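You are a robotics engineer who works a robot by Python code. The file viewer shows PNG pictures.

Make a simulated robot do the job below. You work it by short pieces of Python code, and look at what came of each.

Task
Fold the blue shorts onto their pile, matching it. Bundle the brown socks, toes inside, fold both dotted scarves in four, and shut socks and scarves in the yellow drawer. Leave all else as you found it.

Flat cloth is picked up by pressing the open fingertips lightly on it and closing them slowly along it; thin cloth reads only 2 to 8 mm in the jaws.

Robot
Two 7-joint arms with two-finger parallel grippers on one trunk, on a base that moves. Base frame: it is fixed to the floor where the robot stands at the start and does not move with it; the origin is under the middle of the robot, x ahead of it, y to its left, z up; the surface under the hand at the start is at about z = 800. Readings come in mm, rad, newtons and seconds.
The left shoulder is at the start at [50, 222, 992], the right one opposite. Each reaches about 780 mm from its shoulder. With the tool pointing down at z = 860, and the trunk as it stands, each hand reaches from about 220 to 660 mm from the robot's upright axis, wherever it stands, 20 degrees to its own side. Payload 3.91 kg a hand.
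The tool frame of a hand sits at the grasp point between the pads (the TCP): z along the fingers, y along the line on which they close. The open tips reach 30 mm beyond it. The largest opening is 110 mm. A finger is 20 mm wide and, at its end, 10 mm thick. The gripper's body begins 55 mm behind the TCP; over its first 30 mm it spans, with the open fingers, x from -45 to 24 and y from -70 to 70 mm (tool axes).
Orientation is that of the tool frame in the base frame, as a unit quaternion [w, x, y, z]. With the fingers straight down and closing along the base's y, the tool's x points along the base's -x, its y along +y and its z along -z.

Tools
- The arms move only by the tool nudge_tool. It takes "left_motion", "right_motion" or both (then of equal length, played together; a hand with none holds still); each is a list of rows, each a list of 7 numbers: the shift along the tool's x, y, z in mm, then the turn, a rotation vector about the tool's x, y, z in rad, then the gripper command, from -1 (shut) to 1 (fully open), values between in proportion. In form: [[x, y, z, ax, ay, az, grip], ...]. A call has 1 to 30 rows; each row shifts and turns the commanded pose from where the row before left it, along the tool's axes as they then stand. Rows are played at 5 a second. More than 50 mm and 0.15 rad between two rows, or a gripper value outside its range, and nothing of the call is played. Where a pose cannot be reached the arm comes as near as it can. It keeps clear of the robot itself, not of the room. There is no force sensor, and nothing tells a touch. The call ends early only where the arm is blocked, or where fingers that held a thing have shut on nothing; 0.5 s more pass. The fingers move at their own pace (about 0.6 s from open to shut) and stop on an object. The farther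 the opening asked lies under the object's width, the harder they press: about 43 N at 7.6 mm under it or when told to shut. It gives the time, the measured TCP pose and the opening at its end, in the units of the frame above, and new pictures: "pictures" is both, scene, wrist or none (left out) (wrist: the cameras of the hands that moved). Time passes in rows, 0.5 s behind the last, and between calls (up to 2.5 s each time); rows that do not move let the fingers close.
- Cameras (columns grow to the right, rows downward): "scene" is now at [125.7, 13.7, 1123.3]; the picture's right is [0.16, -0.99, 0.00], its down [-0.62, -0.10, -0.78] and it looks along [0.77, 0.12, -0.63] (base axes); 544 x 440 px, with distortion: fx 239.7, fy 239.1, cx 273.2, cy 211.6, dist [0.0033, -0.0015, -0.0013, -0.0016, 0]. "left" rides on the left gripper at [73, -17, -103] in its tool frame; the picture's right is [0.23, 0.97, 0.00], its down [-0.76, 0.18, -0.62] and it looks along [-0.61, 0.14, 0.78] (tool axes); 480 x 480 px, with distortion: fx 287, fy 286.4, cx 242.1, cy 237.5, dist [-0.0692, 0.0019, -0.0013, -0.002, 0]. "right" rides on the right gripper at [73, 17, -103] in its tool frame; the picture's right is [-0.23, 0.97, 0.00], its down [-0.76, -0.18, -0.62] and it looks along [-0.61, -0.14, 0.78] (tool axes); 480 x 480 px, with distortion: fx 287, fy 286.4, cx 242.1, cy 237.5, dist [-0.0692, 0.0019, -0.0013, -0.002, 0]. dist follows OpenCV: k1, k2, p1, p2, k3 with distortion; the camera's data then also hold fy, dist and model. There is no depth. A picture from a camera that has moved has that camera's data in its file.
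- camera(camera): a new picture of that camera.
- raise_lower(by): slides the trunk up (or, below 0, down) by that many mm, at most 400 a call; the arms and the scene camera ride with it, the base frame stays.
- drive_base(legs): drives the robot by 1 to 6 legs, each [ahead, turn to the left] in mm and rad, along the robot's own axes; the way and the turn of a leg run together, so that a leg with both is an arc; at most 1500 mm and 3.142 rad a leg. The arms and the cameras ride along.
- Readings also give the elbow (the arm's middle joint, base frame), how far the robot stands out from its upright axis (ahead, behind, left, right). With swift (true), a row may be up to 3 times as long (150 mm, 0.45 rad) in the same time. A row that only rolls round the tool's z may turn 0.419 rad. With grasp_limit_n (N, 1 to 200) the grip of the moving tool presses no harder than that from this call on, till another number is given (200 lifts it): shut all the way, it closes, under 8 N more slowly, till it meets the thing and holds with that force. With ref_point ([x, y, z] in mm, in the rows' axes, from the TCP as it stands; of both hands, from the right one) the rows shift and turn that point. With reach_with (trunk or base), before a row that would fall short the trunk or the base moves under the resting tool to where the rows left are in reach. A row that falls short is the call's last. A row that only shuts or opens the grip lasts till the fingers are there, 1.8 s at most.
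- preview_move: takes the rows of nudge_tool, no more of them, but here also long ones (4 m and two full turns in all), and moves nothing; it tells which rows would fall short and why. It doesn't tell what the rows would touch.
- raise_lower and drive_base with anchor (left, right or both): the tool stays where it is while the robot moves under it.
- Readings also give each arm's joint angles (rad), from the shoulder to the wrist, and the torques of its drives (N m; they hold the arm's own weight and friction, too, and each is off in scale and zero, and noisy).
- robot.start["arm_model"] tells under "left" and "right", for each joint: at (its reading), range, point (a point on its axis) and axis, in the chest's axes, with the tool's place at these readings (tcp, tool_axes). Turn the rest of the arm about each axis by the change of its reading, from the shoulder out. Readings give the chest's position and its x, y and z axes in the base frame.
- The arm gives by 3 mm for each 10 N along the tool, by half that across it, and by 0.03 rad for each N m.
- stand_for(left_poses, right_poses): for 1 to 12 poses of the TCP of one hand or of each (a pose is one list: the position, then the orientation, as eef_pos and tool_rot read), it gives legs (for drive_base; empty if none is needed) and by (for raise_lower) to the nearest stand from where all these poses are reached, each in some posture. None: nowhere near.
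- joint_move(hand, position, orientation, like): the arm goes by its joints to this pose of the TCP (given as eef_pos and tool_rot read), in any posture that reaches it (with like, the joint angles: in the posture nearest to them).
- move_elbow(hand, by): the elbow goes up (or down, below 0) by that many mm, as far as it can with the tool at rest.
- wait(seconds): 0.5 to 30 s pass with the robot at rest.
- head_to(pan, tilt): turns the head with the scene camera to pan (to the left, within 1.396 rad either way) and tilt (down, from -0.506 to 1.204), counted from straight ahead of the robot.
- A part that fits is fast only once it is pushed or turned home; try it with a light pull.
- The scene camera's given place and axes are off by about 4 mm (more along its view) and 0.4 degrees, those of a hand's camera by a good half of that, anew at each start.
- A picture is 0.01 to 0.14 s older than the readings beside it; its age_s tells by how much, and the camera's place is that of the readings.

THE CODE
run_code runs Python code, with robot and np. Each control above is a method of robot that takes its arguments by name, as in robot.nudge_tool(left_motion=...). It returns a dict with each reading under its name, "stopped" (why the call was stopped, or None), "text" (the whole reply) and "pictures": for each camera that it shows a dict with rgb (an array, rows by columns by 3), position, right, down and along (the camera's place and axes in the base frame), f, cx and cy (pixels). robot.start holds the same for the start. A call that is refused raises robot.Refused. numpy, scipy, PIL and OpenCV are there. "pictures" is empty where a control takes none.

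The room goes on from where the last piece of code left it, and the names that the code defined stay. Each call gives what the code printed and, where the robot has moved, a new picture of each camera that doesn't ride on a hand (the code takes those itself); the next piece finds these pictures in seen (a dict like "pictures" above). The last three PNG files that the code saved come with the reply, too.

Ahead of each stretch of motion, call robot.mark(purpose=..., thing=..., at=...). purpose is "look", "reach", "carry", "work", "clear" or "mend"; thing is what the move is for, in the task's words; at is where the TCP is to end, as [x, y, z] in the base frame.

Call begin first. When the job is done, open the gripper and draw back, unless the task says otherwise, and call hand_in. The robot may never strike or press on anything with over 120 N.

Request:
begin()

```text
The code runs in /workdir/runs/start0.
time_s: 0.0
left_eef_pos: [391.7, 408.8, 916.6]
left_tool_rot: [0.0, -0.001, 1.0, 0.0]
left_finger_gap: 109.9
left_joint angles: [-0.361, 2.007, 0.428, 1.752, 1.977, -1.529, 0.346]
left_joint torques: [6.79, 8.92, 6.15, -1.84, 0.0, -0.06, -0.07]
left_elbow: [114.0, 488.0, 1111.0]
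right_eef_pos: [403.2, -16.9, 920.5]
right_tool_rot: [0.001, 0.0, 1.0, 0.001]
right_finger_gap: 109.9
right_joint angles: [1.813, 0.305, -1.475, 1.66, -1.323, 1.714, -1.759]
right_joint torques: [12.74, 0.66, 5.79, -1.08, 0.35, -0.08, 0.05]
right_elbow: [331.0, -293.0, 1064.0]
trunk travel left (down, up): [-234.0, 248.0]
robot x, y, heading: [-1.1, 0.2, 0.001]
stands out: [450.0, 290.0, 560.0, 350.0]
chest position: [-0.0, 0.0, 992.4]
chest axes: [[1.0, 0.0, 0.0], [0.0, 1.0, 0.0], [0.0, 0.0, 1.0]]
head pan, tilt: [0.159, 0.677]
at 0 s; pictures: scene
```

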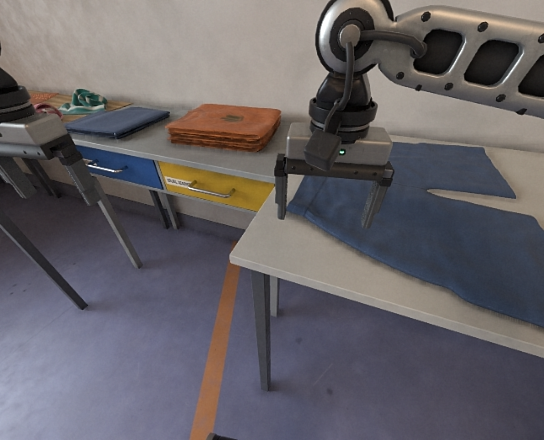

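```python
from PIL import Image
import cv2, json
print(robot.start.keys())
print(robot.start['text'])
print(robot.start['arm_model'])
def save(p,name,scale=2):
    im=Image.fromarray(p['rgb']); im=im.resize((im.width*scale,im.height*scale),Image.LANCZOS); im.save(name)
P={}
for c in ['scene','left','right']:
    r=robot.camera(camera=c)
    p=r['pictures'][c]; P[c]=p
    print({k:v for k,v in p.items() if k!='rgb'})
    save(p,c+'.png')
```

```text
dict_keys(['stopped', 'text', 'time_s', 'left_eef_pos', 'left_tool_rot', 'left_finger_gap', 'left_joint angles', 'left_joint torques', 'left_elbow', 'right_eef_pos', 'right_tool_rot', 'right_finger_gap', 'right_joint angles', 'right_joint torques', 'right_elbow', 'trunk travel left (down, up)', 'robot x, y, heading', 'stands out', 'chest position', 'chest axes', 'head pan, tilt', 'pictures', 'arm_model'])
time_s: 0.0
left_eef_pos: [391.7, 408.8, 916.6]
left_tool_rot: [0.0, -0.001, 1.0, 0.0]
left_finger_gap: 109.9
left_joint angles: [-0.361, 2.007, 0.428, 1.752, 1.977, -1.529, 0.346]
left_joint torques: [6.79, 8.92, 6.15, -1.84, 0.0, -0.06, -0.07]
left_elbow: [114.0, 488.0, 1111.0]
right_eef_pos: [403.2, -16.9, 920.5]
right_tool_rot: [0.001, 0.0, 1.0, 0.001]
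right_finger_gap: 109.9
right_joint angles: [1.813, 0.305, -1.475, 1.66, -1.323, 1.714, -1.759]
right_joint torques: [12.74, 0.66, 5.79, -1.08, 0.35, -0.08, 0.05]
right_elbow: [331.0, -293.0, 1064.0]
trunk travel left (down, up): [-234.0, 248.0]
robot x, y, heading: [-1.1, 0.2, 0.001]
stands out: [450.0, 290.0, 560.0, 350.0]
chest position: [-0.0, 0.0, 992.4]
chest axes: [[1.0, 0.0, 0.0], [0.0, 1.0, 0.0], [0.0, 0.0, 1.0]]
head pan, tilt: [0.159, 0.677]
{'left': {'at': [-0.36198, 2.008, 0.42795, 1.75196, 1.97693, -1.52891, 0.3454], 'range': [[-1.15192, 2.96706], [-0.40143, 2.56563], [-2.56563, 2.56563], [0.03491, 2.51327], [-2.86234, 2.86234], [-2.00713, 2.00713], [-3.00197, 3.00197]], 'point': [[50.0, 157.8, 0.0], [50.0, 222.2, 0.0], [63.4, 303.1, 35.3], [114.3, 488.3, 118.4], [207.5, 474.6, 122.4], [391.8, 408.7, 114.1], [391.7, 408.8, 59.1]], 'axis': [[0.0, -1.0, 0.0], [0.9352, 0.0, -0.3541], [-0.1499, -0.906, -0.3959], [0.0963, 0.3852, -0.9178], [-0.9409, 0.3361, 0.0423], [-0.3364, -0.9417, 0.0], [0.0003, -0.0001, 1.0]], 'slides': [False, False, False, False, False, False, False], 'tcp': [391.7, 408.8, -75.9], 'tool_axes': [[-1.0, -0.0024, 0.0003], [-0.0024, 1.0, 0.0001], [-0.0003, 0.0001, -1.0]]}, 'right': {'at': [1.8141, 0.30578, -1.47498, 1.65928, -1.32331, 1.71374, -1.75894], 'range': [[-1.15192, 2.96706], [-0.40143, 2.56563], [-2.56563, 2.56563], [0.03491, 2.51327], [-2.86234, 2.86234], [-2.00713, 2.00713], [-3.00197, 3.00197]], 'point': [[50.0, -157.8, 0.0], [50.0, -222.2, 0.0], [132.6, -249.1, 20.5], [330.8, -292.8, 71.7], [366.7, -207.6, 89.8], [402.9, -17.2, 118.0], [403.0, -17.1, 63.0]], 'axis': [[0.0, -1.0, 0.0], [0.2409, 0.0, -0.9705], [0.9255, -0.301, 0.2297], [-0.2678, -0.0913, 0.9591], [0.1848, 0.9721, 0.1441], [-0.9824, 0.187, -0.0011], [0.0015, 0.0015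, -1.0]], 'slides': [False, False, False, False, False, False, False], 'tcp': [403.2, -16.9, -72.0], 'tool_axes': [[-1.0, -0.0001, -0.0015], [-0.0001, 1.0, 0.0015], [0.0015, 0.0015, -1.0]]}}
{'position': array([ 125.7,   13.7, 1123.3]), 'right': array([ 0.1584, -0.9874,  0.    ]), 'down': array([-0.6184, -0.0992, -0.7796]), 'along': array([ 0.7697,  0.1234, -0.6263]), 'f': 239.7, 'cx': 273.2, 'cy': 211.6, 'fy': 239.1, 'dist': array([ 0.0033, -0.0015, -0.0013, -0.0016,  0.    ]), 'model': 'radial', 'age_s': 0.042}
{'position': array([ 319. ,  391. , 1018.9]), 'right': array([-0.2293,  0.9734, -0.0014]), 'down': array([0.7605, 0.18  , 0.6239]), 'along': array([ 0.6075,  0.142 , -0.7815]), 'f': 287.0, 'cx': 242.1, 'cy': 237.5, 'fy': 286.4, 'dist': array([-0.0692,  0.0019, -0.0013, -0.002 ,  0.    ]), 'model': 'radial', 'age_s': 0.05}
{'position': array([ 3.3050e+02, -2.0000e-01,  1.0231e+03]), 'right': array([0.2274, 0.9738, 0.0011]), 'down': array([ 0.7598, -0.1782,  0.6252]), 'along': array([ 0.6091, -0.1414, -0.7804]), 'f': 287.0, 'cx': 242.1, 'cy': 237.5, 'fy': 286.4, 'dist': array([-0.0692,  0.0019, -0.0013, -0.002 ,  0.    ]), 'model': 'radial', 'age_s': 0.034}
at 0 s; pictures: scene.png, left.png, right.png
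```

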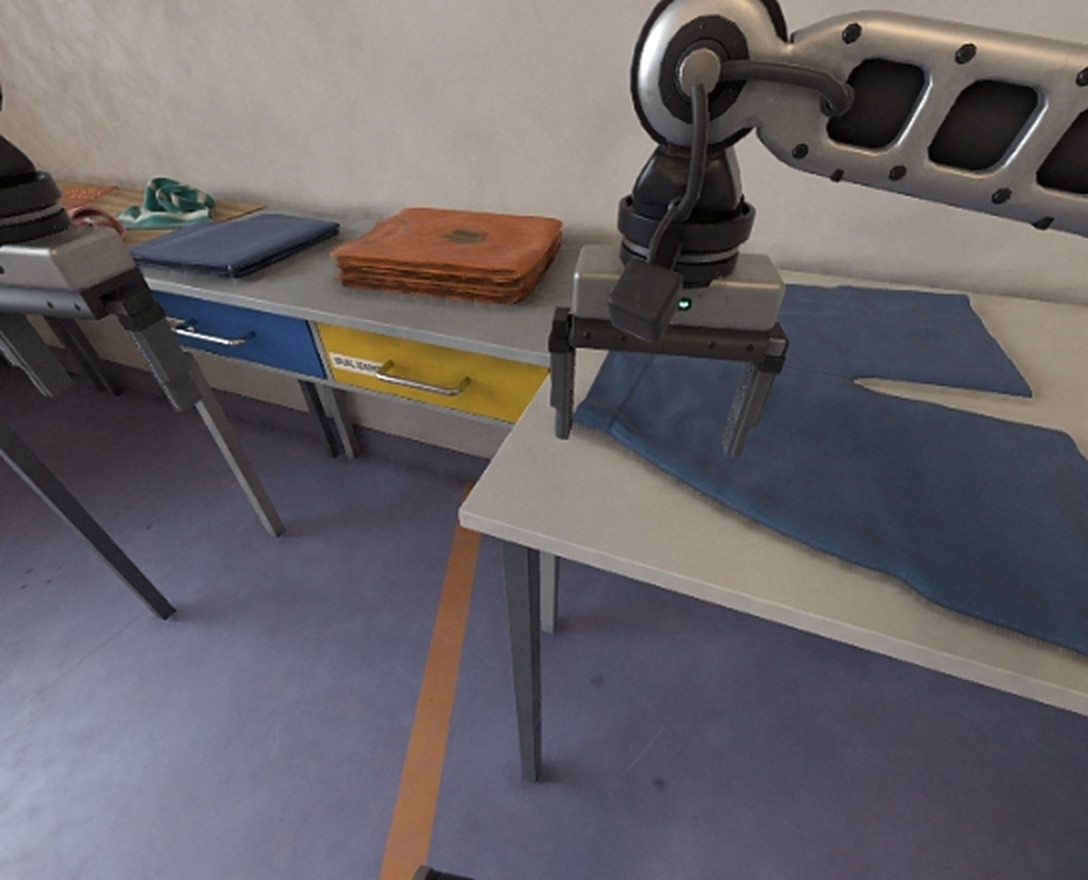

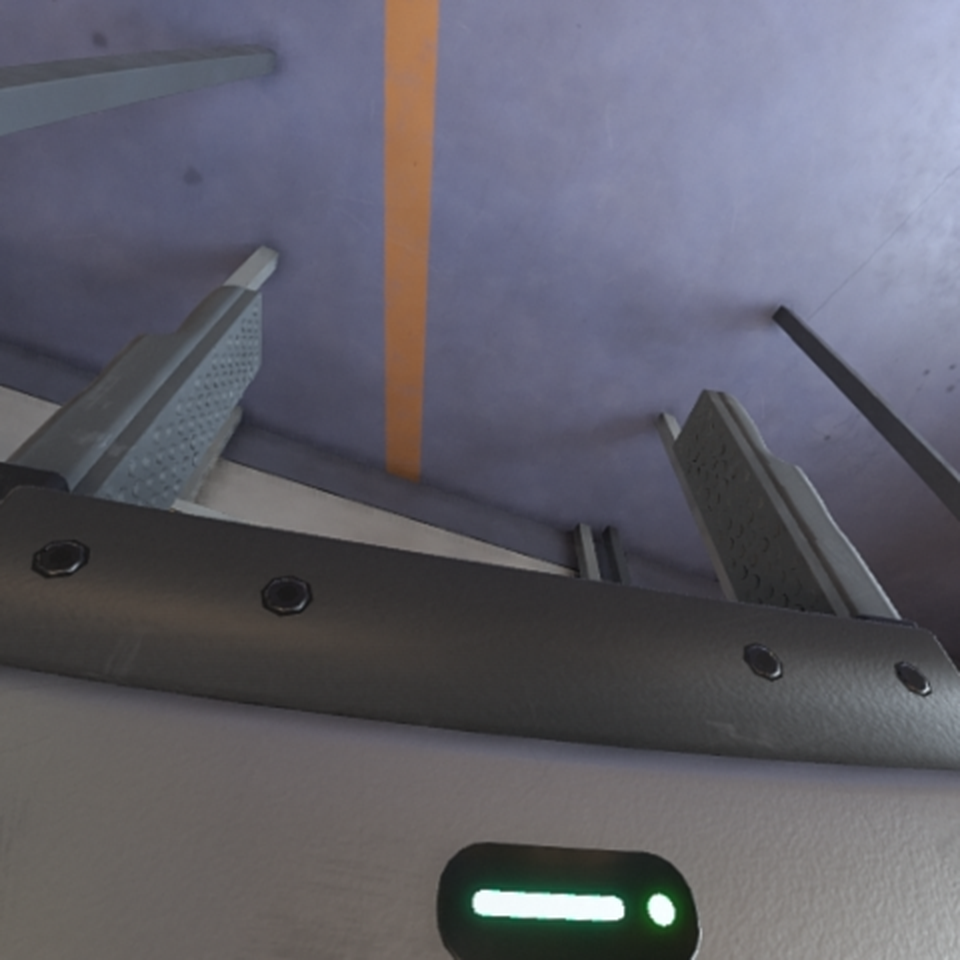

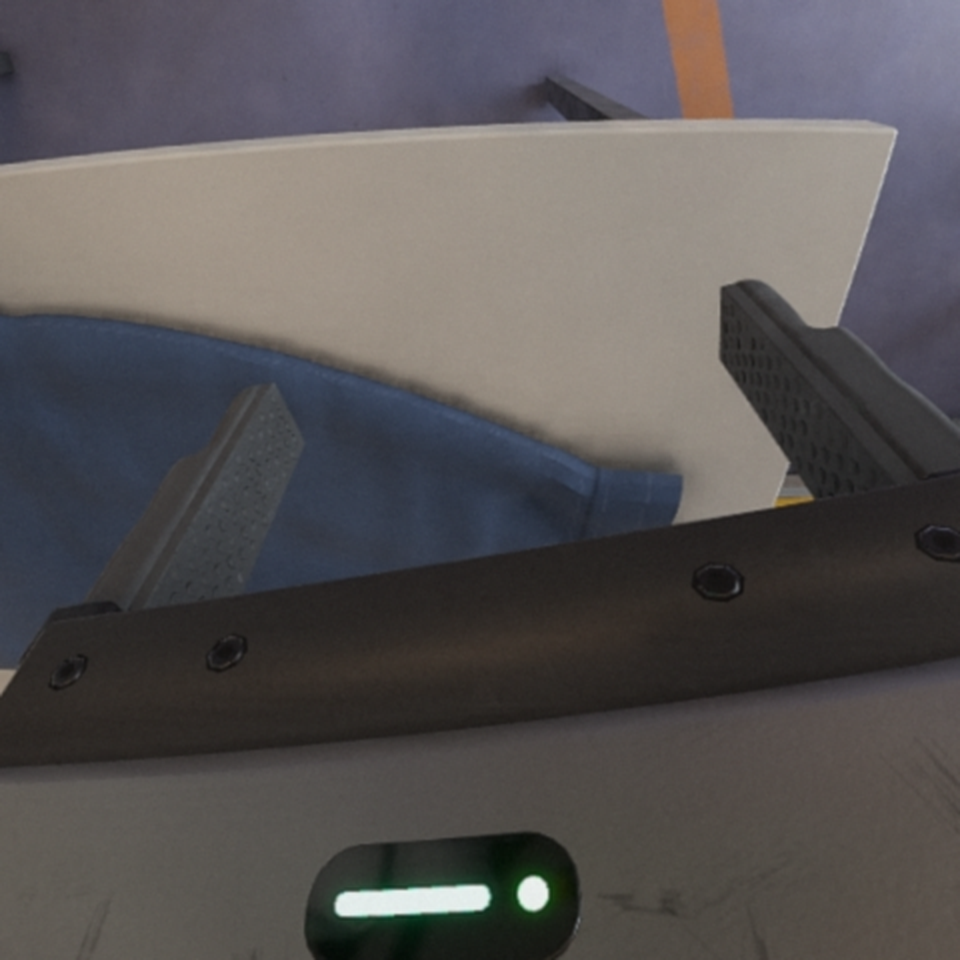

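```python
robot.mark(purpose="look", thing="shorts, socks and scarves", at=[403,-17,920])
S=[]
r=robot.head_to(pan=-0.8,tilt=0.65); S.append(r['pictures']['scene']); save(S[-1],'a.png')
r=robot.head_to(pan=1.0,tilt=0.5); S.append(r['pictures']['scene']); save(S[-1],'b.png')
print(r['text'])
```

```text
time_s: 3.8
left_eef_pos: [391.7, 408.8, 916.6]
left_tool_rot: [0.0, -0.001, 1.0, 0.0]
left_finger_gap: 109.9
left_joint angles: [-0.361, 2.007, 0.428, 1.752, 1.977, -1.529, 0.346]
left_joint torques: [7.0, 9.15, 6.14, -2.03, -0.01, -0.03, -0.04]
left_elbow: [114.0, 488.0, 1111.0]
right_eef_pos: [403.2, -16.9, 920.5]
right_tool_rot: [0.001, 0.0, 1.0, 0.001]
right_finger_gap: 109.9
right_joint angles: [1.813, 0.305, -1.475, 1.66, -1.323, 1.714, -1.759]
right_joint torques: [12.7, 0.49, 5.77, -1.08, 0.34, -0.06, 0.04]
right_elbow: [331.0, -293.0, 1064.0]
trunk travel left (down, up): [-234.0, 248.0]
robot x, y, heading: [-1.1, 0.2, 0.001]
stands out: [450.0, 290.0, 560.0, 350.0]
chest position: [-0.0, 0.0, 992.4]
chest axes: [[1.0, 0.0, 0.0], [0.0, 1.0, 0.0], [0.0, 0.0, 1.0]]
head pan, tilt: [1.0, 0.501]
at 4 s; pictures: scene, a.png, b.png
```

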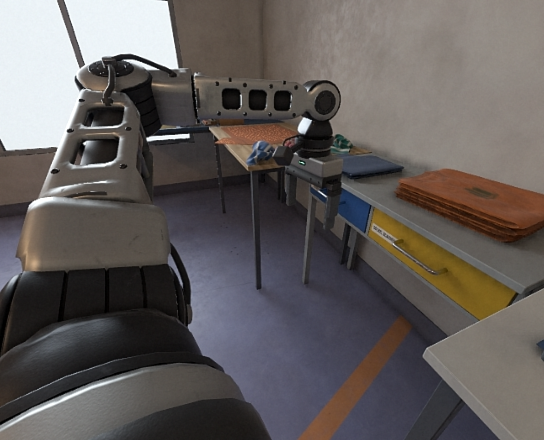

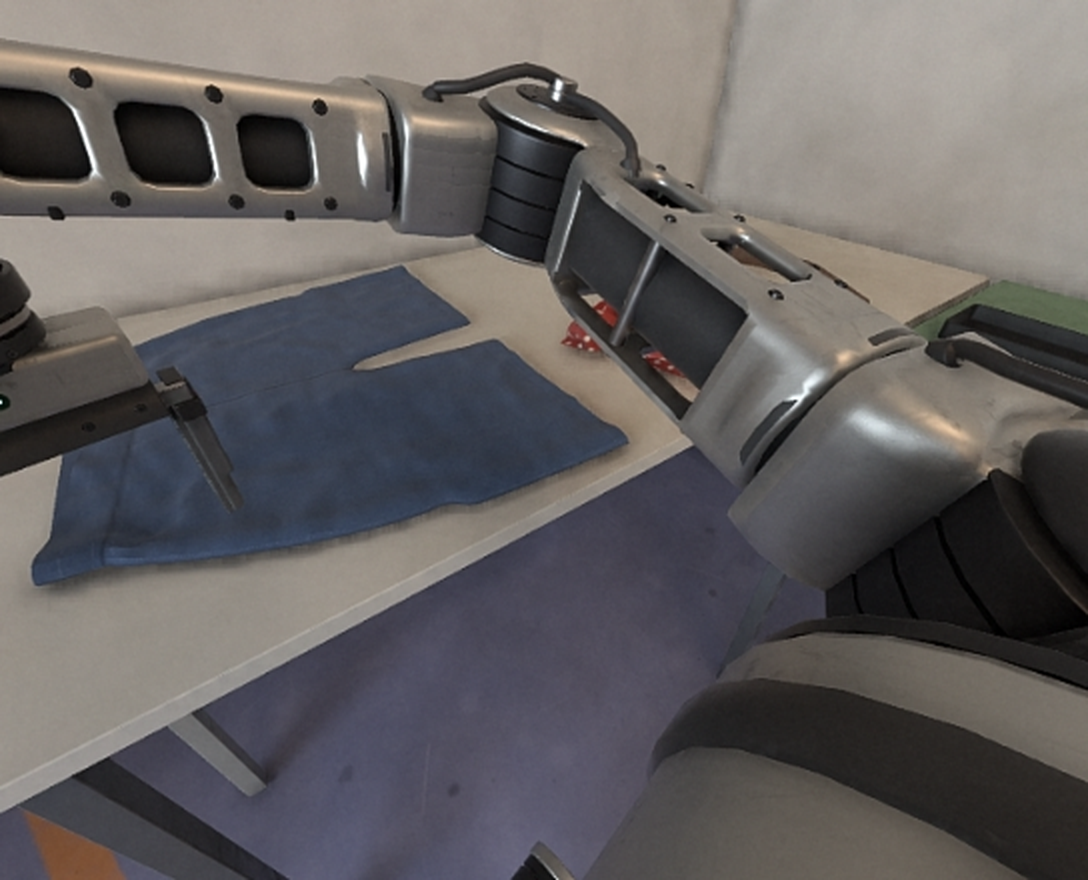

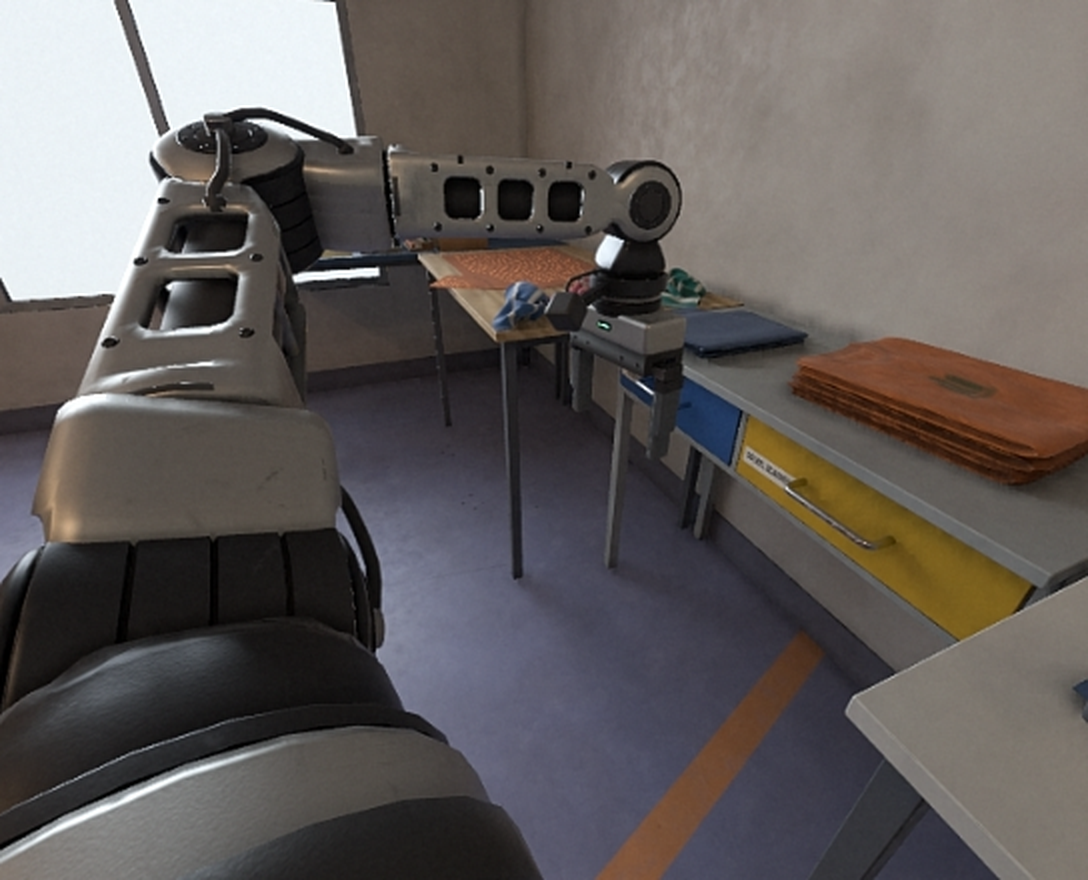

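```python
from scipy.spatial.transform import Rotation as Rot
def Kd(p):
    K=np.array([[p['f'],0,p['cx']],[0,p.get('fy',p['f']),p['cy']],[0,0,1.]]); return K,np.array(p.get('dist',np.zeros(5)),float)
def Rc(p): return np.array([p['right'],p['down'],p['along']],float)
def ray(p,uv):
    K,d=Kd(p); uv=np.array(uv,float).reshape(-1,1,2)
    n=cv2.undistortPointsIter(uv,K,d,None,None,(3,50,1e-9)).reshape(-1,2)
    v=np.c_[n,np.ones(len(n))]@Rc(p); return v/np.linalg.norm(v,axis=1)[:,None]
def unp(p,uv,z):
    v=ray(p,uv); o=np.array(p['position'],float); t=(z-o[2])/v[:,2]; return o+v*t[:,None]
def proj(p,X):
    K,d=Kd(p); X=np.array(X,float).reshape(-1,3); c=(X-p['position'])@Rc(p).T
    uv,_=cv2.projectPoints(c,np.zeros(3),np.zeros(3),K,d); return uv.reshape(-1,2)
def tri(obs):
    A=np.zeros((3,3));b=np.zeros(3)
    for p,uv in obs:
        v=ray(p,uv)[0];M=np.eye(3)-np.outer(v,v);A+=M;b+=M@p['position']
    X=np.linalg.solve(A,b); return X,[np.round(proj(p,X)[0]-uv,1) for p,uv in obs]
def ortho(p,z,x0,x1,y0,y1,s=1.0,grid=100,name=None):
    # top view: up = +x, left = +y
    xs=np.arange(x1,x0,-1/s); ys=np.arange(y1,y0,-1/s)
    Y,X=np.meshgrid(ys,xs); Pts=np.c_[X.ravel(),Y.ravel(),np.full(X.size,z)]
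    c=(Pts-p['position'])@Rc(p).T; K,d=Kd(p)
    zz=np.maximum(c[:,2],1e-3); a=c[:,0]/zz;b=c[:,1]/zz;r2=a*a+b*b
    f=1+d[0]*r2+d[1]*r2*r2
    u=K[0,0]*(a*f+2*d[2]*a*b+d[3]*(r2+2*a*a))+K[0,2]; v=K[1,1]*(b*f+d[2]*(r2+2*b*b)+2*d[3]*a*b)+K[1,2]
    bad=(c[:,2]<1)|(r2>2.8); u[bad]=-10;v[bad]=-10
    im=cv2.remap(p['rgb'],u.reshape(X.shape).astype(np.float32),v.reshape(X.shape).astype(np.float32),cv2.INTER_CUBIC)
    im=np.ascontiguousarray(im)
    if grid:
        ov=im.copy()
        for x in np.arange(np.ceil(x0/grid)*grid,x1,grid):
            r=int(round((x1-x)*s)); cv2.line(ov,(0,r),(im.shape[1],r),(255,255,0),1); cv2.putText(im,str(int(x)),(2,r-2),0,0.4,(255,255,255),1);cv2.putText(ov,str(int(x)),(2,r-2),0,0.4,(255,255,255),1)
        for y in np.arange(np.ceil(y0/grid)*grid,y1,grid):
            r=int(round((y1-y)*s)); cv2.line(ov,(r,0),(r,im.shape[0]),(255,255,0),1); cv2.putText(im,str(int(y)),(r+2,12),0,0.4,(255,255,255),1);cv2.putText(ov,str(int(y)),(r+2,12),0,0.4,(255,255,255),1)
        im=cv2.addWeighted(im,0.7,ov,0.3,0)
    if name: Image.fromarray(im).save(name)
    return im
ortho(P['scene'],800,100,1300,-800,1500,0.5,name='a.png')
ortho(S[0],800,-100,1300,-1700,300,0.5,name='b.png')
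ortho(S[1],800,100,1600,0,2600,0.4,name='c.png')
print(tri([(P['scene'],(230,257)),(S[1],(424,356))]))
print(tri([(P['scene'],(230,257)),(P['right'],(448,64))]))
```

```text
(array([378.55642948, 129.18857048, 802.08773041]), [array([-0.1,  2.8]), array([ 1.6, -2.9])])
(array([383.0378451 , 131.29696817, 805.58645748]), [array([-0.7, -0.7]), array([-2.6, -0.8])])
at 4 s; pictures: a.png, b.png, c.png
```

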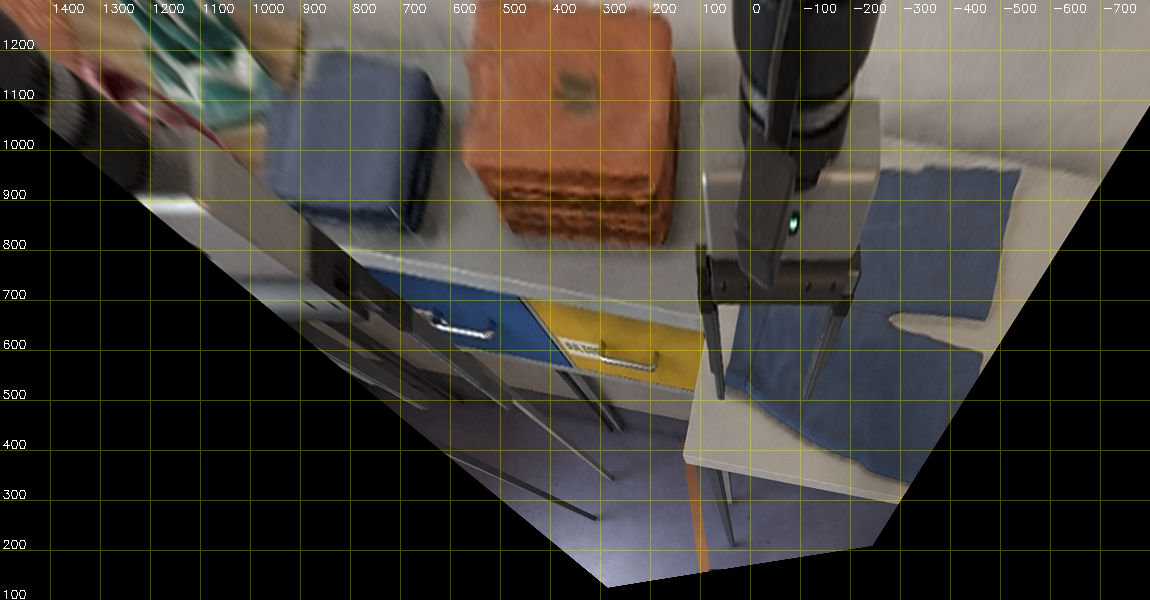

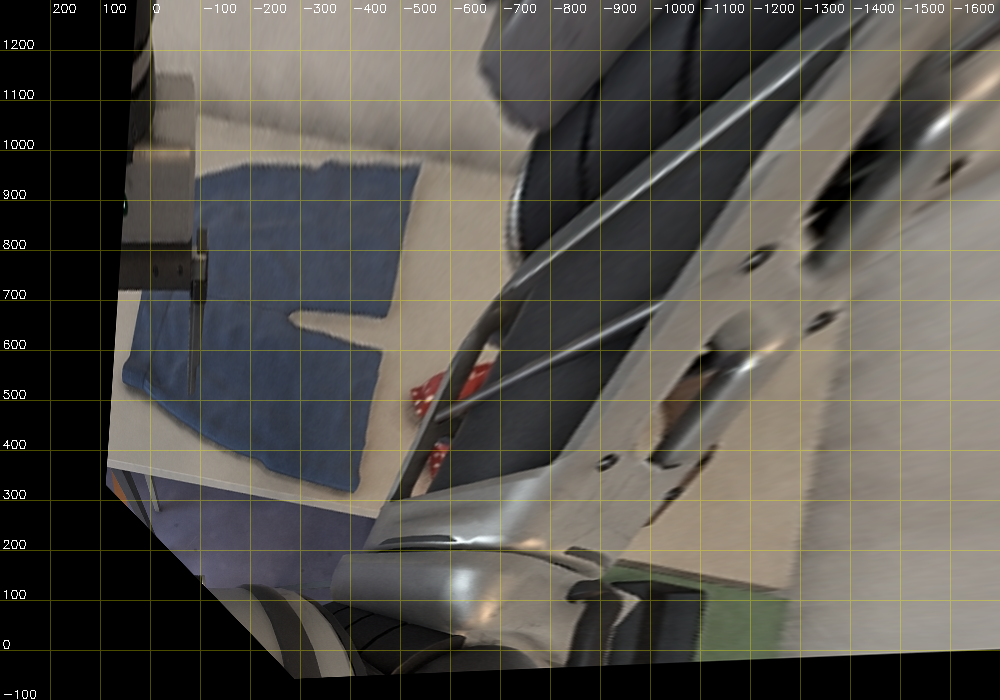

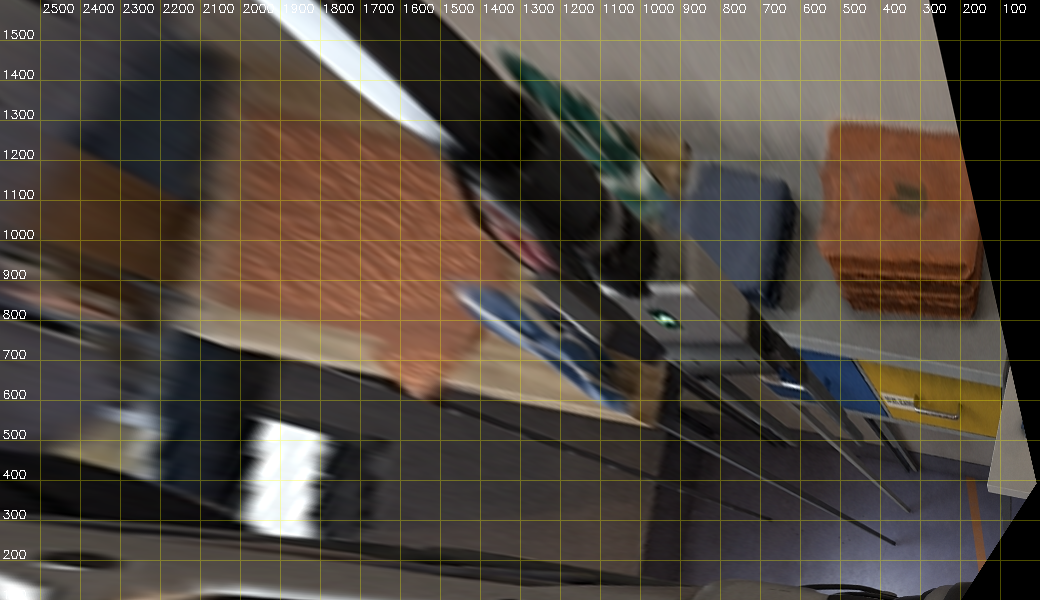

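```python
robot.mark(purpose="look", thing="socks and scarves", at=[403,-17,920])
r=robot.raise_lower(by=230,anchor='both'); print(r['text'])
r=robot.camera(camera='scene'); S.append(r['pictures']['scene']); save(S[-1],'a.png')
r=robot.head_to(pan=0.1,tilt=0.85); S.append(r['pictures']['scene']); save(S[-1],'b.png')
r=robot.head_to(pan=-0.9,tilt=0.7); S.append(r['pictures']['scene']); save(S[-1],'c.png')
last=r
```

```text
time_s: 7.6
left_eef_pos: [391.9, 408.3, 916.3]
left_tool_rot: [0.0, -0.001, 1.0, 0.0]
left_finger_gap: 109.9
left_joint angles: [-0.97, 2.046, 0.363, 1.752, 1.761, -0.89, 0.428]
left_joint torques: [8.48, 5.54, 4.93, -1.14, 0.04, 0.01, -0.07]
left_elbow: [178.0, 484.0, 1285.0]
right_eef_pos: [403.3, -16.9, 919.8]
right_tool_rot: [0.001, 0.0, 1.0, 0.001]
right_finger_gap: 109.9
right_joint angles: [1.442, 0.295, -1.778, 1.67, -1.723, 1.339, -1.735]
right_joint torques: [13.0, -0.67, 5.56, 0.9, 0.42, -0.12, 0.07]
right_elbow: [338.0, -290.0, 1178.0]
trunk travel left (down, up): [-464.0, 18.0]
robot x, y, heading: [-1.1, 0.2, 0.001]
stands out: [450.0, 290.0, 550.0, 350.0]
chest position: [0.0, 0.0, 1219.8]
chest axes: [[1.0, 0.0, 0.0], [0.0, 1.0, 0.0], [0.0, 0.0, 1.0]]
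head pan, tilt: [1.0, 0.501]
at 11 s; pictures: scene, a.png, b.png, c.png
```

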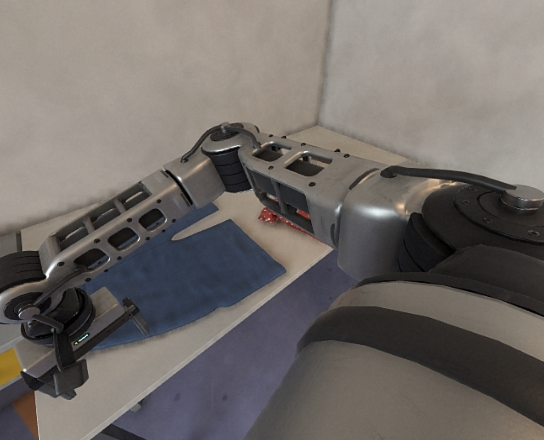

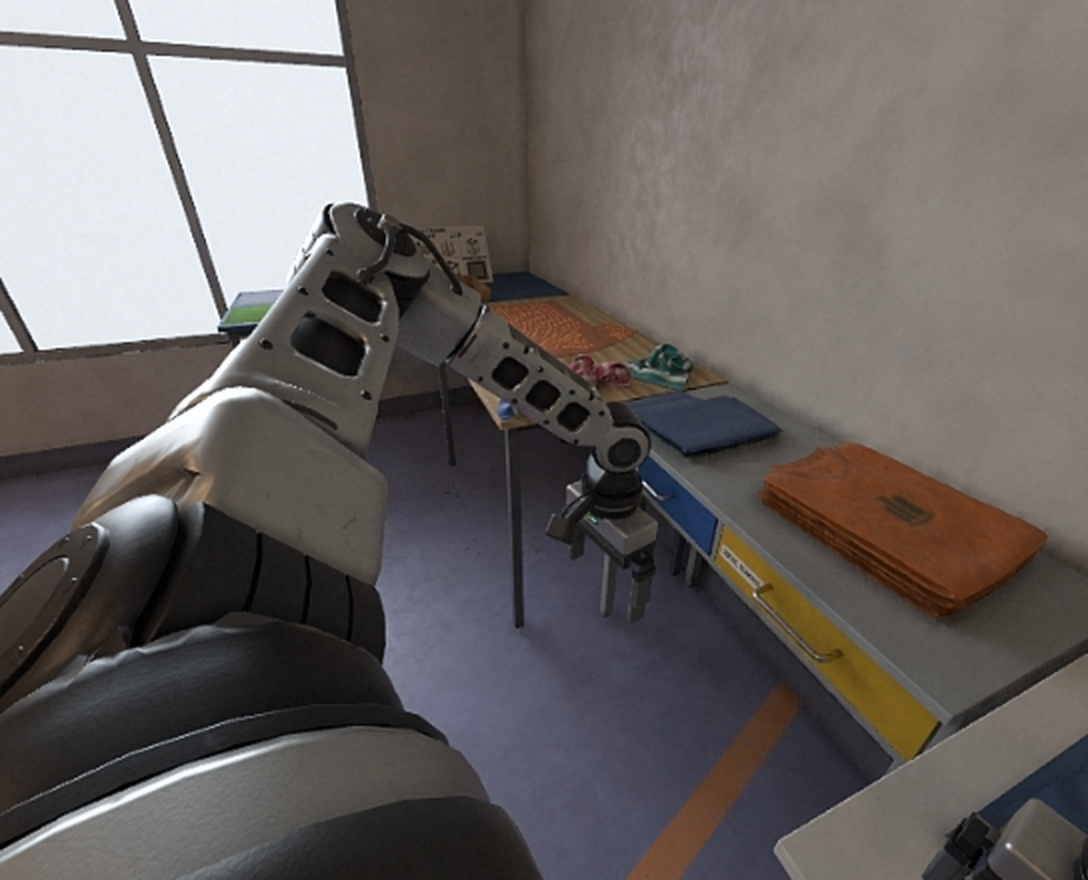

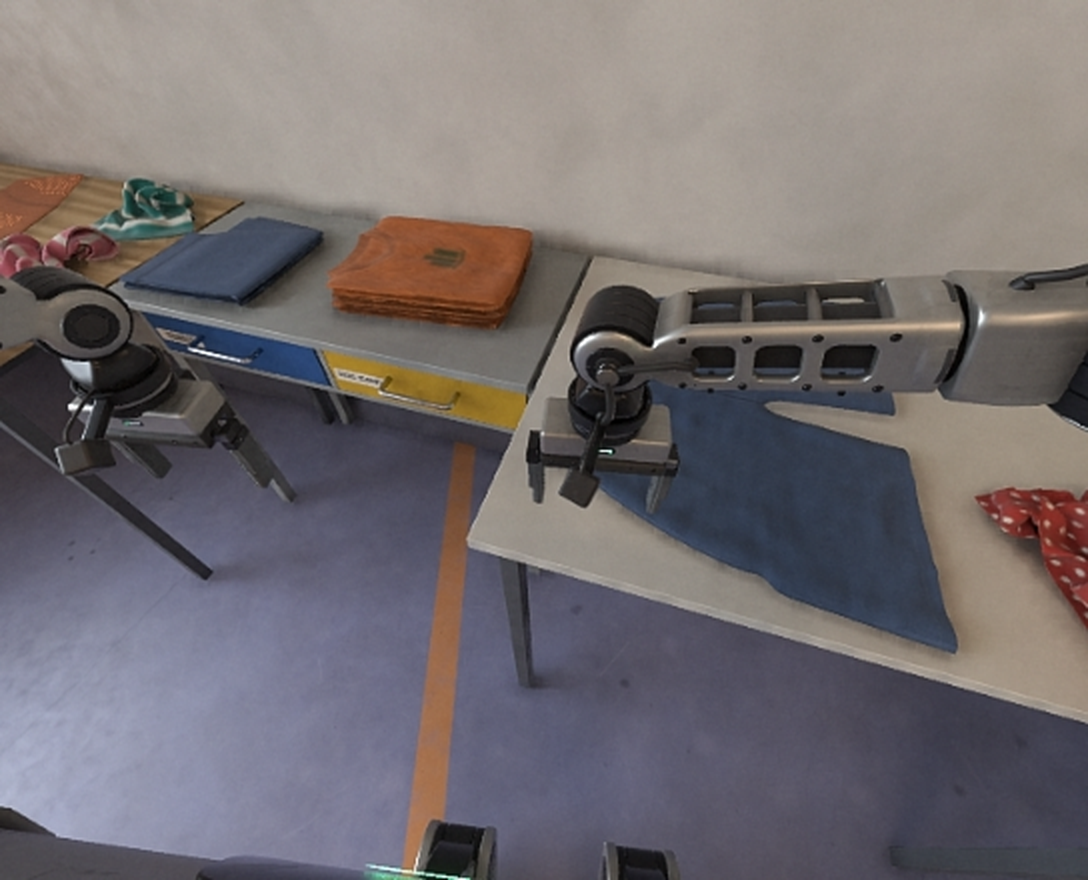

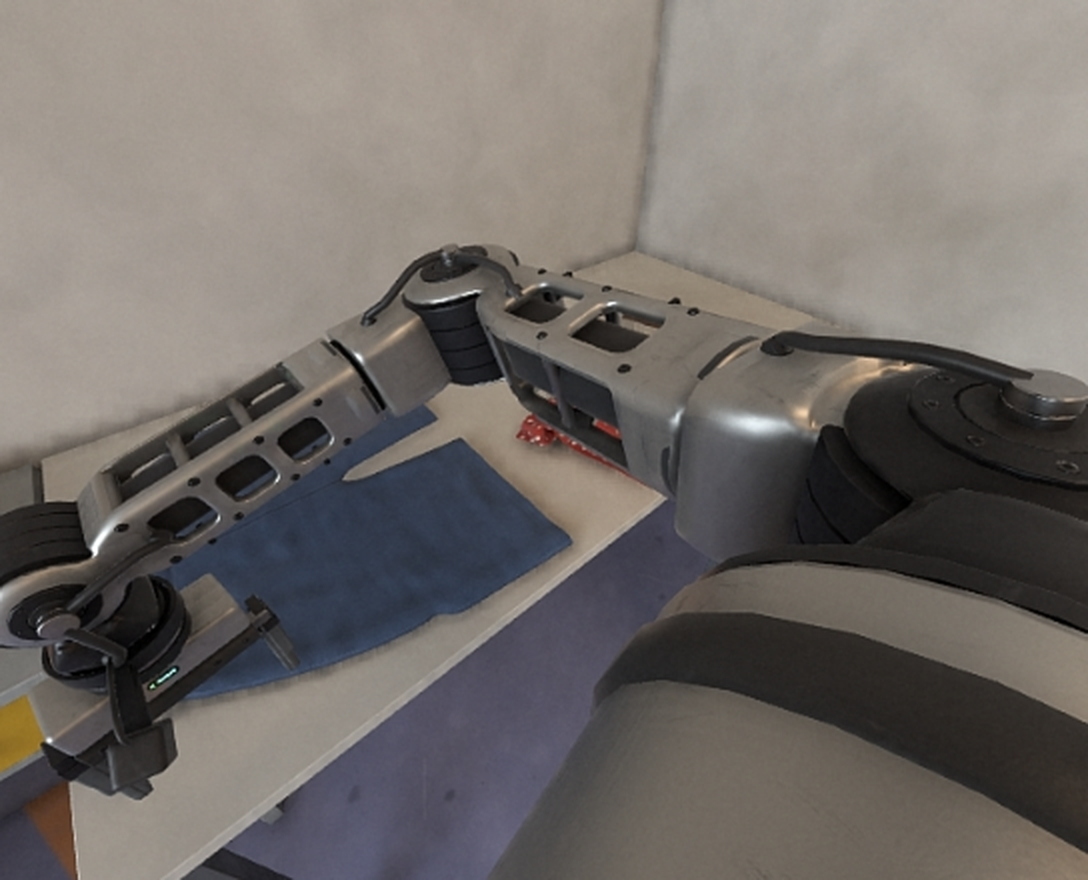

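```python
robot.mark(purpose="look", thing="socks and scarves", at=[403,-17,920])
r=robot.move_elbow(hand='right',by=-170); print(r['stopped'],r['right_elbow'],r['right_joint angles'])
r=robot.move_elbow(hand='left',by=-250); print(r['text'])
r=robot.camera(camera='scene'); S.append(r['pictures']['scene']); save(S[-1],'a.png')
last=r
```

```text
None [258.0, -246.0, 1010.0] [0.733, 0.133, -0.92, 1.667, -2.436, 1.976, -2.087]
time_s: 13.6
left_eef_pos: [391.8, 408.6, 916.7]
left_tool_rot: [0.0, -0.002, 1.0, 0.0]
left_finger_gap: 109.9
left_joint angles: [-1.147, 1.925, 0.637, 1.749, 1.63, -1.025, 0.45]
left_joint torques: [7.48, 4.77, 5.78, -0.81, 0.0, 0.01, -0.09]
left_elbow: [161.0, 497.0, 1256.0]
left hand out of reach, approached as far as the arm can: row 1
right_eef_pos: [403.3, -16.6, 920.7]
right_tool_rot: [0.001, 0.0, 1.0, 0.001]
right_finger_gap: 109.9
right_joint angles: [0.737, 0.134, -0.925, 1.667, -2.436, 1.974, -2.086]
right_joint torques: [10.6, -1.91, 3.52, 3.51, 0.31, -0.14, 0.02]
right_elbow: [259.0, -246.0, 1011.0]
trunk travel left (down, up): [-464.0, 18.0]
robot x, y, heading: [-1.1, 0.2, 0.001]
stands out: [450.0, 290.0, 560.0, 310.0]
chest position: [-0.1, 0.2, 1223.1]
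chest axes: [[1.0, 0.0, 0.0001], [0.0, 1.0, -0.0002], [-0.0001, 0.0002, 1.0]]
head pan, tilt: [-0.901, 0.698]
at 14 s; pictures: scene, a.png
```

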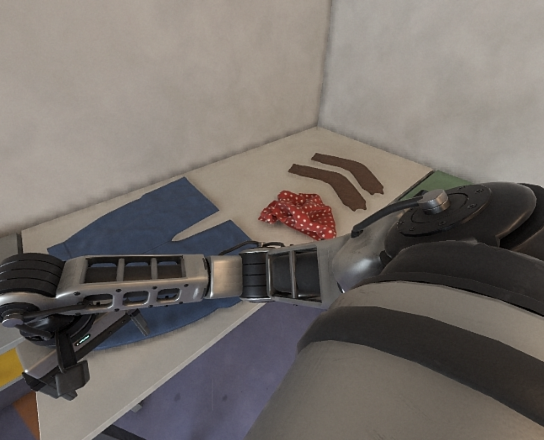

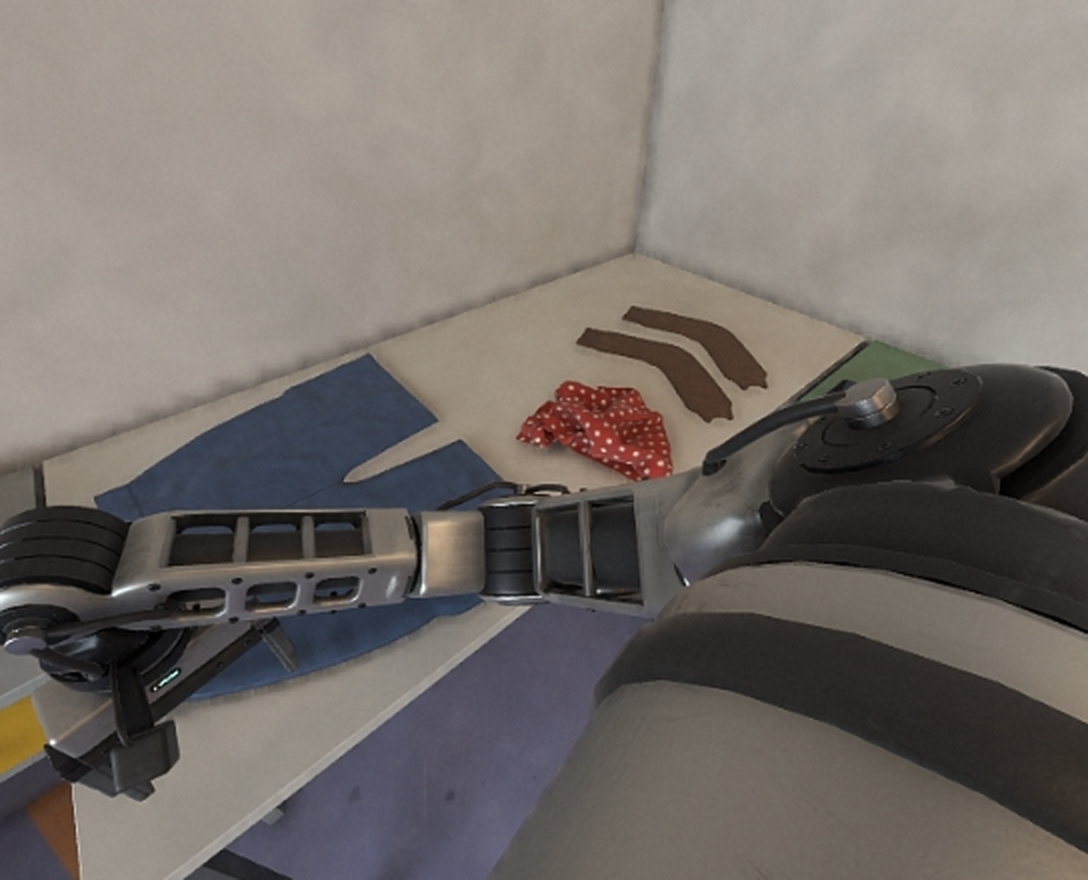

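```python
for i,p in enumerate(S): print(i,p['position'],p['along'])
print(tri([(P['scene'],(230,257)),(S[3],(234,270.5)),(P['right'],(448,64))]))
print(tri([(S[0],(313.5,219.5)),(S[3],(478.5,326)),(S[4],(285.5,271))]))
print(tri([(S[0],(177,185)),(S[3],(382,204)),(S[4],(171,239.5))]))
a=unp(S[3],[(234,270.5),(543,356)],802); print(a, np.arctan2(*(a[0]-a[1])[[0,1]]))
a=unp(S[5],[(317,126.5),(22,231),(433,170)],802); print(a, np.arctan2(*(a[1]-a[0])[[0,1]]))
ortho(S[5],802,-100,1300,-1500,300,0.6,name='a.png')
ortho(S[3],802,100,1400,-800,1500,0.5,name='b.png')
```

```text
0 [ 101.3  -62.8 1125.6] [ 0.5561 -0.5693 -0.6055]
1 [  89.8   77.4 1139.1] [ 0.4743  0.7383 -0.4795]
2 [  89.8   77.4 1366.5] [ 0.4742  0.7384 -0.4794]
3 [ 118.6    8.  1336.2] [ 0.6572  0.0672 -0.7507]
4 [  93.5  -67.3 1348.6] [ 0.4763 -0.5998 -0.643 ]
5 [  93.3  -67.1 1352.1] [ 0.4763 -0.6    -0.6428]
(array([382.95103347, 130.75420498, 806.27948095]), [array([-0.5, -0.9]), array([-0.2,  0.2]), array([-2.8, -0.7])])
(array([ 305.89449511, -389.36941251,  819.7381869 ]), [array([ 0.1, -0.3]), array([-1. , -0.5]), array([0.5, 0.1])])
(array([ 652.95536021, -271.70192922,  805.25444183]), [array([-0.3, -0.1]), array([ 0.1, -1.3]), array([1. , 1.1])])
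[[ 385.58848177  131.32787353  802.        ]
 [ 265.98004567 -504.55168475  802.        ]] 0.18592673675737695
[[  798.7718867  -1392.33457876   802.        ]
 [ 1074.53759032     2.04527373   802.        ]
 [  117.74395441 -1256.47529997   802.        ]] 0.1952498604314613
at 14 s; pictures: a.png, b.png
```

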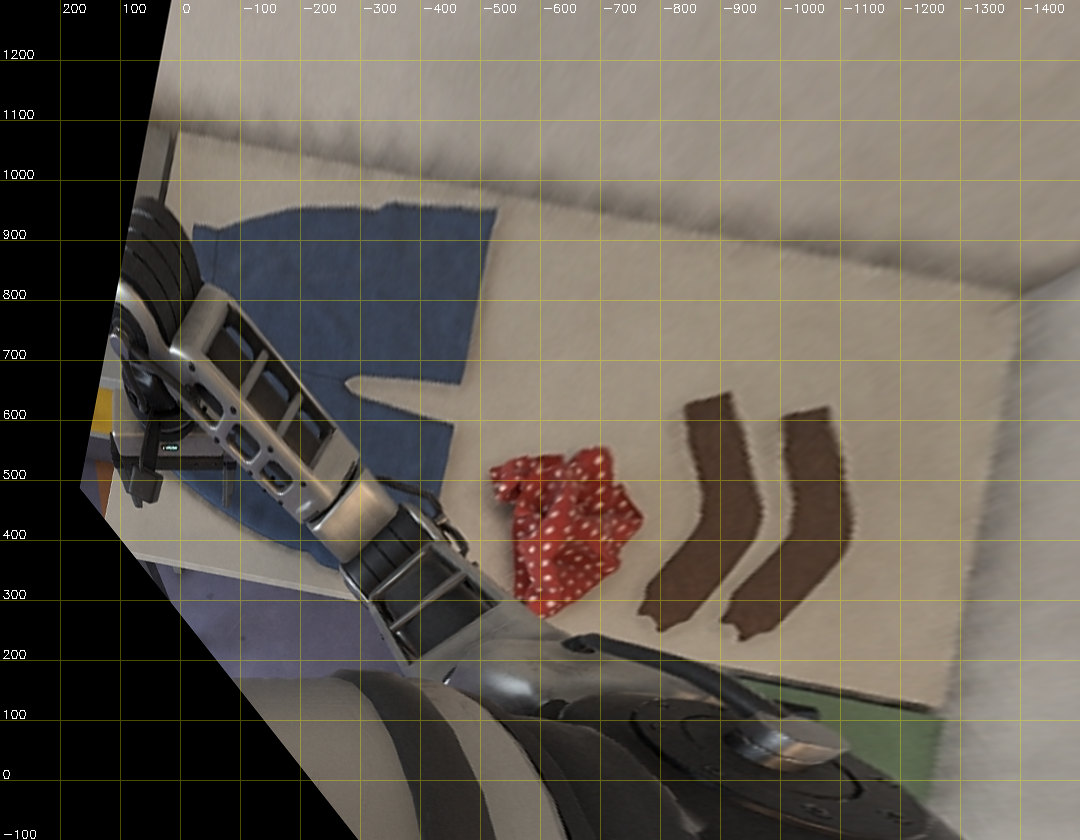

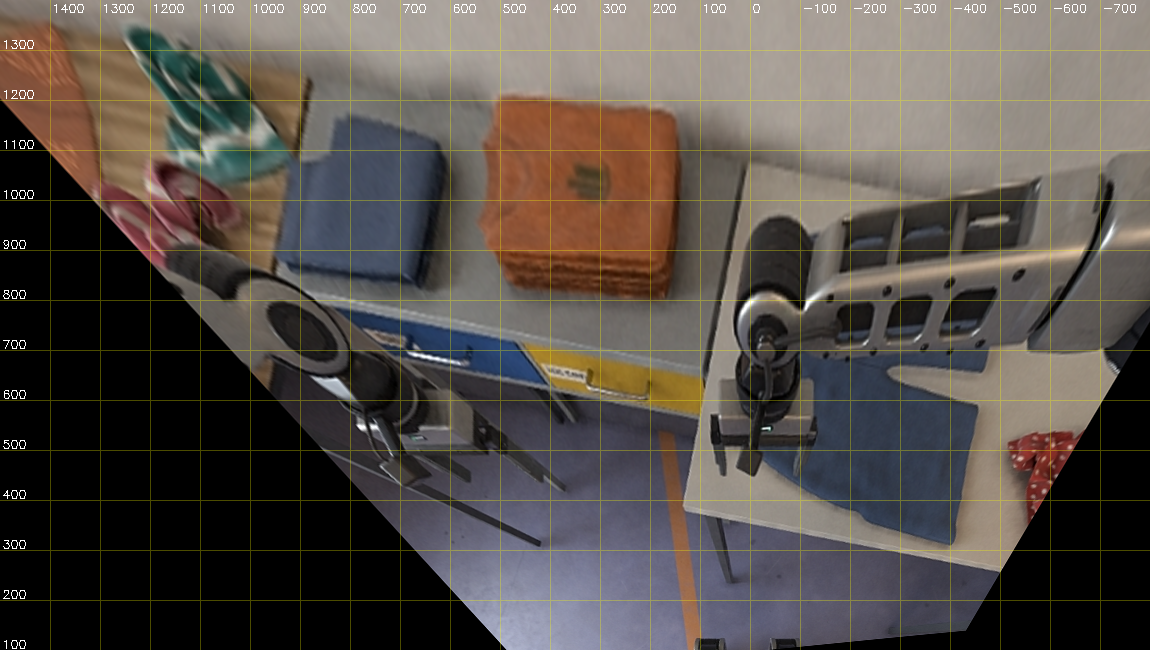

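```python
TH=-0.19
RW=Rot.from_euler('z',TH).as_matrix()   # room -> base
def w2b(X): return np.array(X,float)@RW.T
def b2w(X): return np.array(X,float)@RW
def Wp(p):
    q=dict(p)
    for k in ['position','right','down','along']: q[k]=b2w(p[k])
    return q
def crop(p,u0,v0,u1,v1,s,name,gamma=1.0):
    a=p['rgb'][v0:v1,u0:u1]
    if gamma!=1: a=(255*(a/255.)**gamma).astype(np.uint8)
    im=Image.fromarray(a); im=im.resize((im.width*s,im.height*s),Image.LANCZOS); im.save(name)
crop(S[2],190,100,400,240,5,'a.png',0.8)
crop(S[3],0,70,220,220,5,'b.png',0.7)
print(unp(Wp(S[3]),[(446,428),(263,342),(103,288),(146,250)],0))
print(unp(Wp(S[2]),[(259,313),(226,232),(303,308)],0))
print(unp(Wp(S[2]),[(251,214),(363,192),(285,147),(110,166),(263,136)],802))
AM=robot.start['arm_model']
def fk(hand,q):
    m=AM[hand]; R=np.eye(3); t=np.zeros(3); pts=[]
    for i in range(7):
        a=np.array(m['axis'][i]);a=a/np.linalg.norm(a);p=np.array(m['point'][i])
        pts.append(R@p+t)
        Ri=Rot.from_rotvec(a*(q[i]-m['at'][i])).as_matrix()
        t=R@(p-Ri@p)+t; R=R@Ri
    return R@np.array(m['tcp'])+t, R@np.array(m['tool_axes']).T, np.array(pts)
for h in ['left','right']:
    p,R,pts=fk(h,last[h+'_joint angles']); print(p+last['chest position'],pts+last['chest position'])
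```

```text
[[ 300.29550164 -662.68983824    0.        ]
 [ 389.09815218  165.44091934    0.        ]
 [ 392.28086742 1139.31482282    0.        ]
 [ 684.07660318 1062.68892492    0.        ]]
[[ 387.64409017 1131.8315137     0.        ]
 [ 390.05169444 2188.06966651    0.        ]
 [ 680.01798691 1057.64982437    0.        ]]
[[ 349.31336284 1069.55132211  802.        ]
 [1027.78959625 1078.57899722  802.        ]
 [1051.22535194 2225.76692955  802.        ]
 [-410.98638165 2166.77508686  802.        ]
 [1030.76914101 2801.03544196  802.        ]]
Traceback (most recent call last):
  File "code7", line 29, in <module>
    p,R,pts=fk(h,last[h+'_joint angles']); print(p+last['chest position'],pts+last['chest position'])
                 ~~~~^^^^^^^^^^^^^^^^^^^
KeyError: 'left_joint angles'
at 14 s; pictures: a.png, b.png
```

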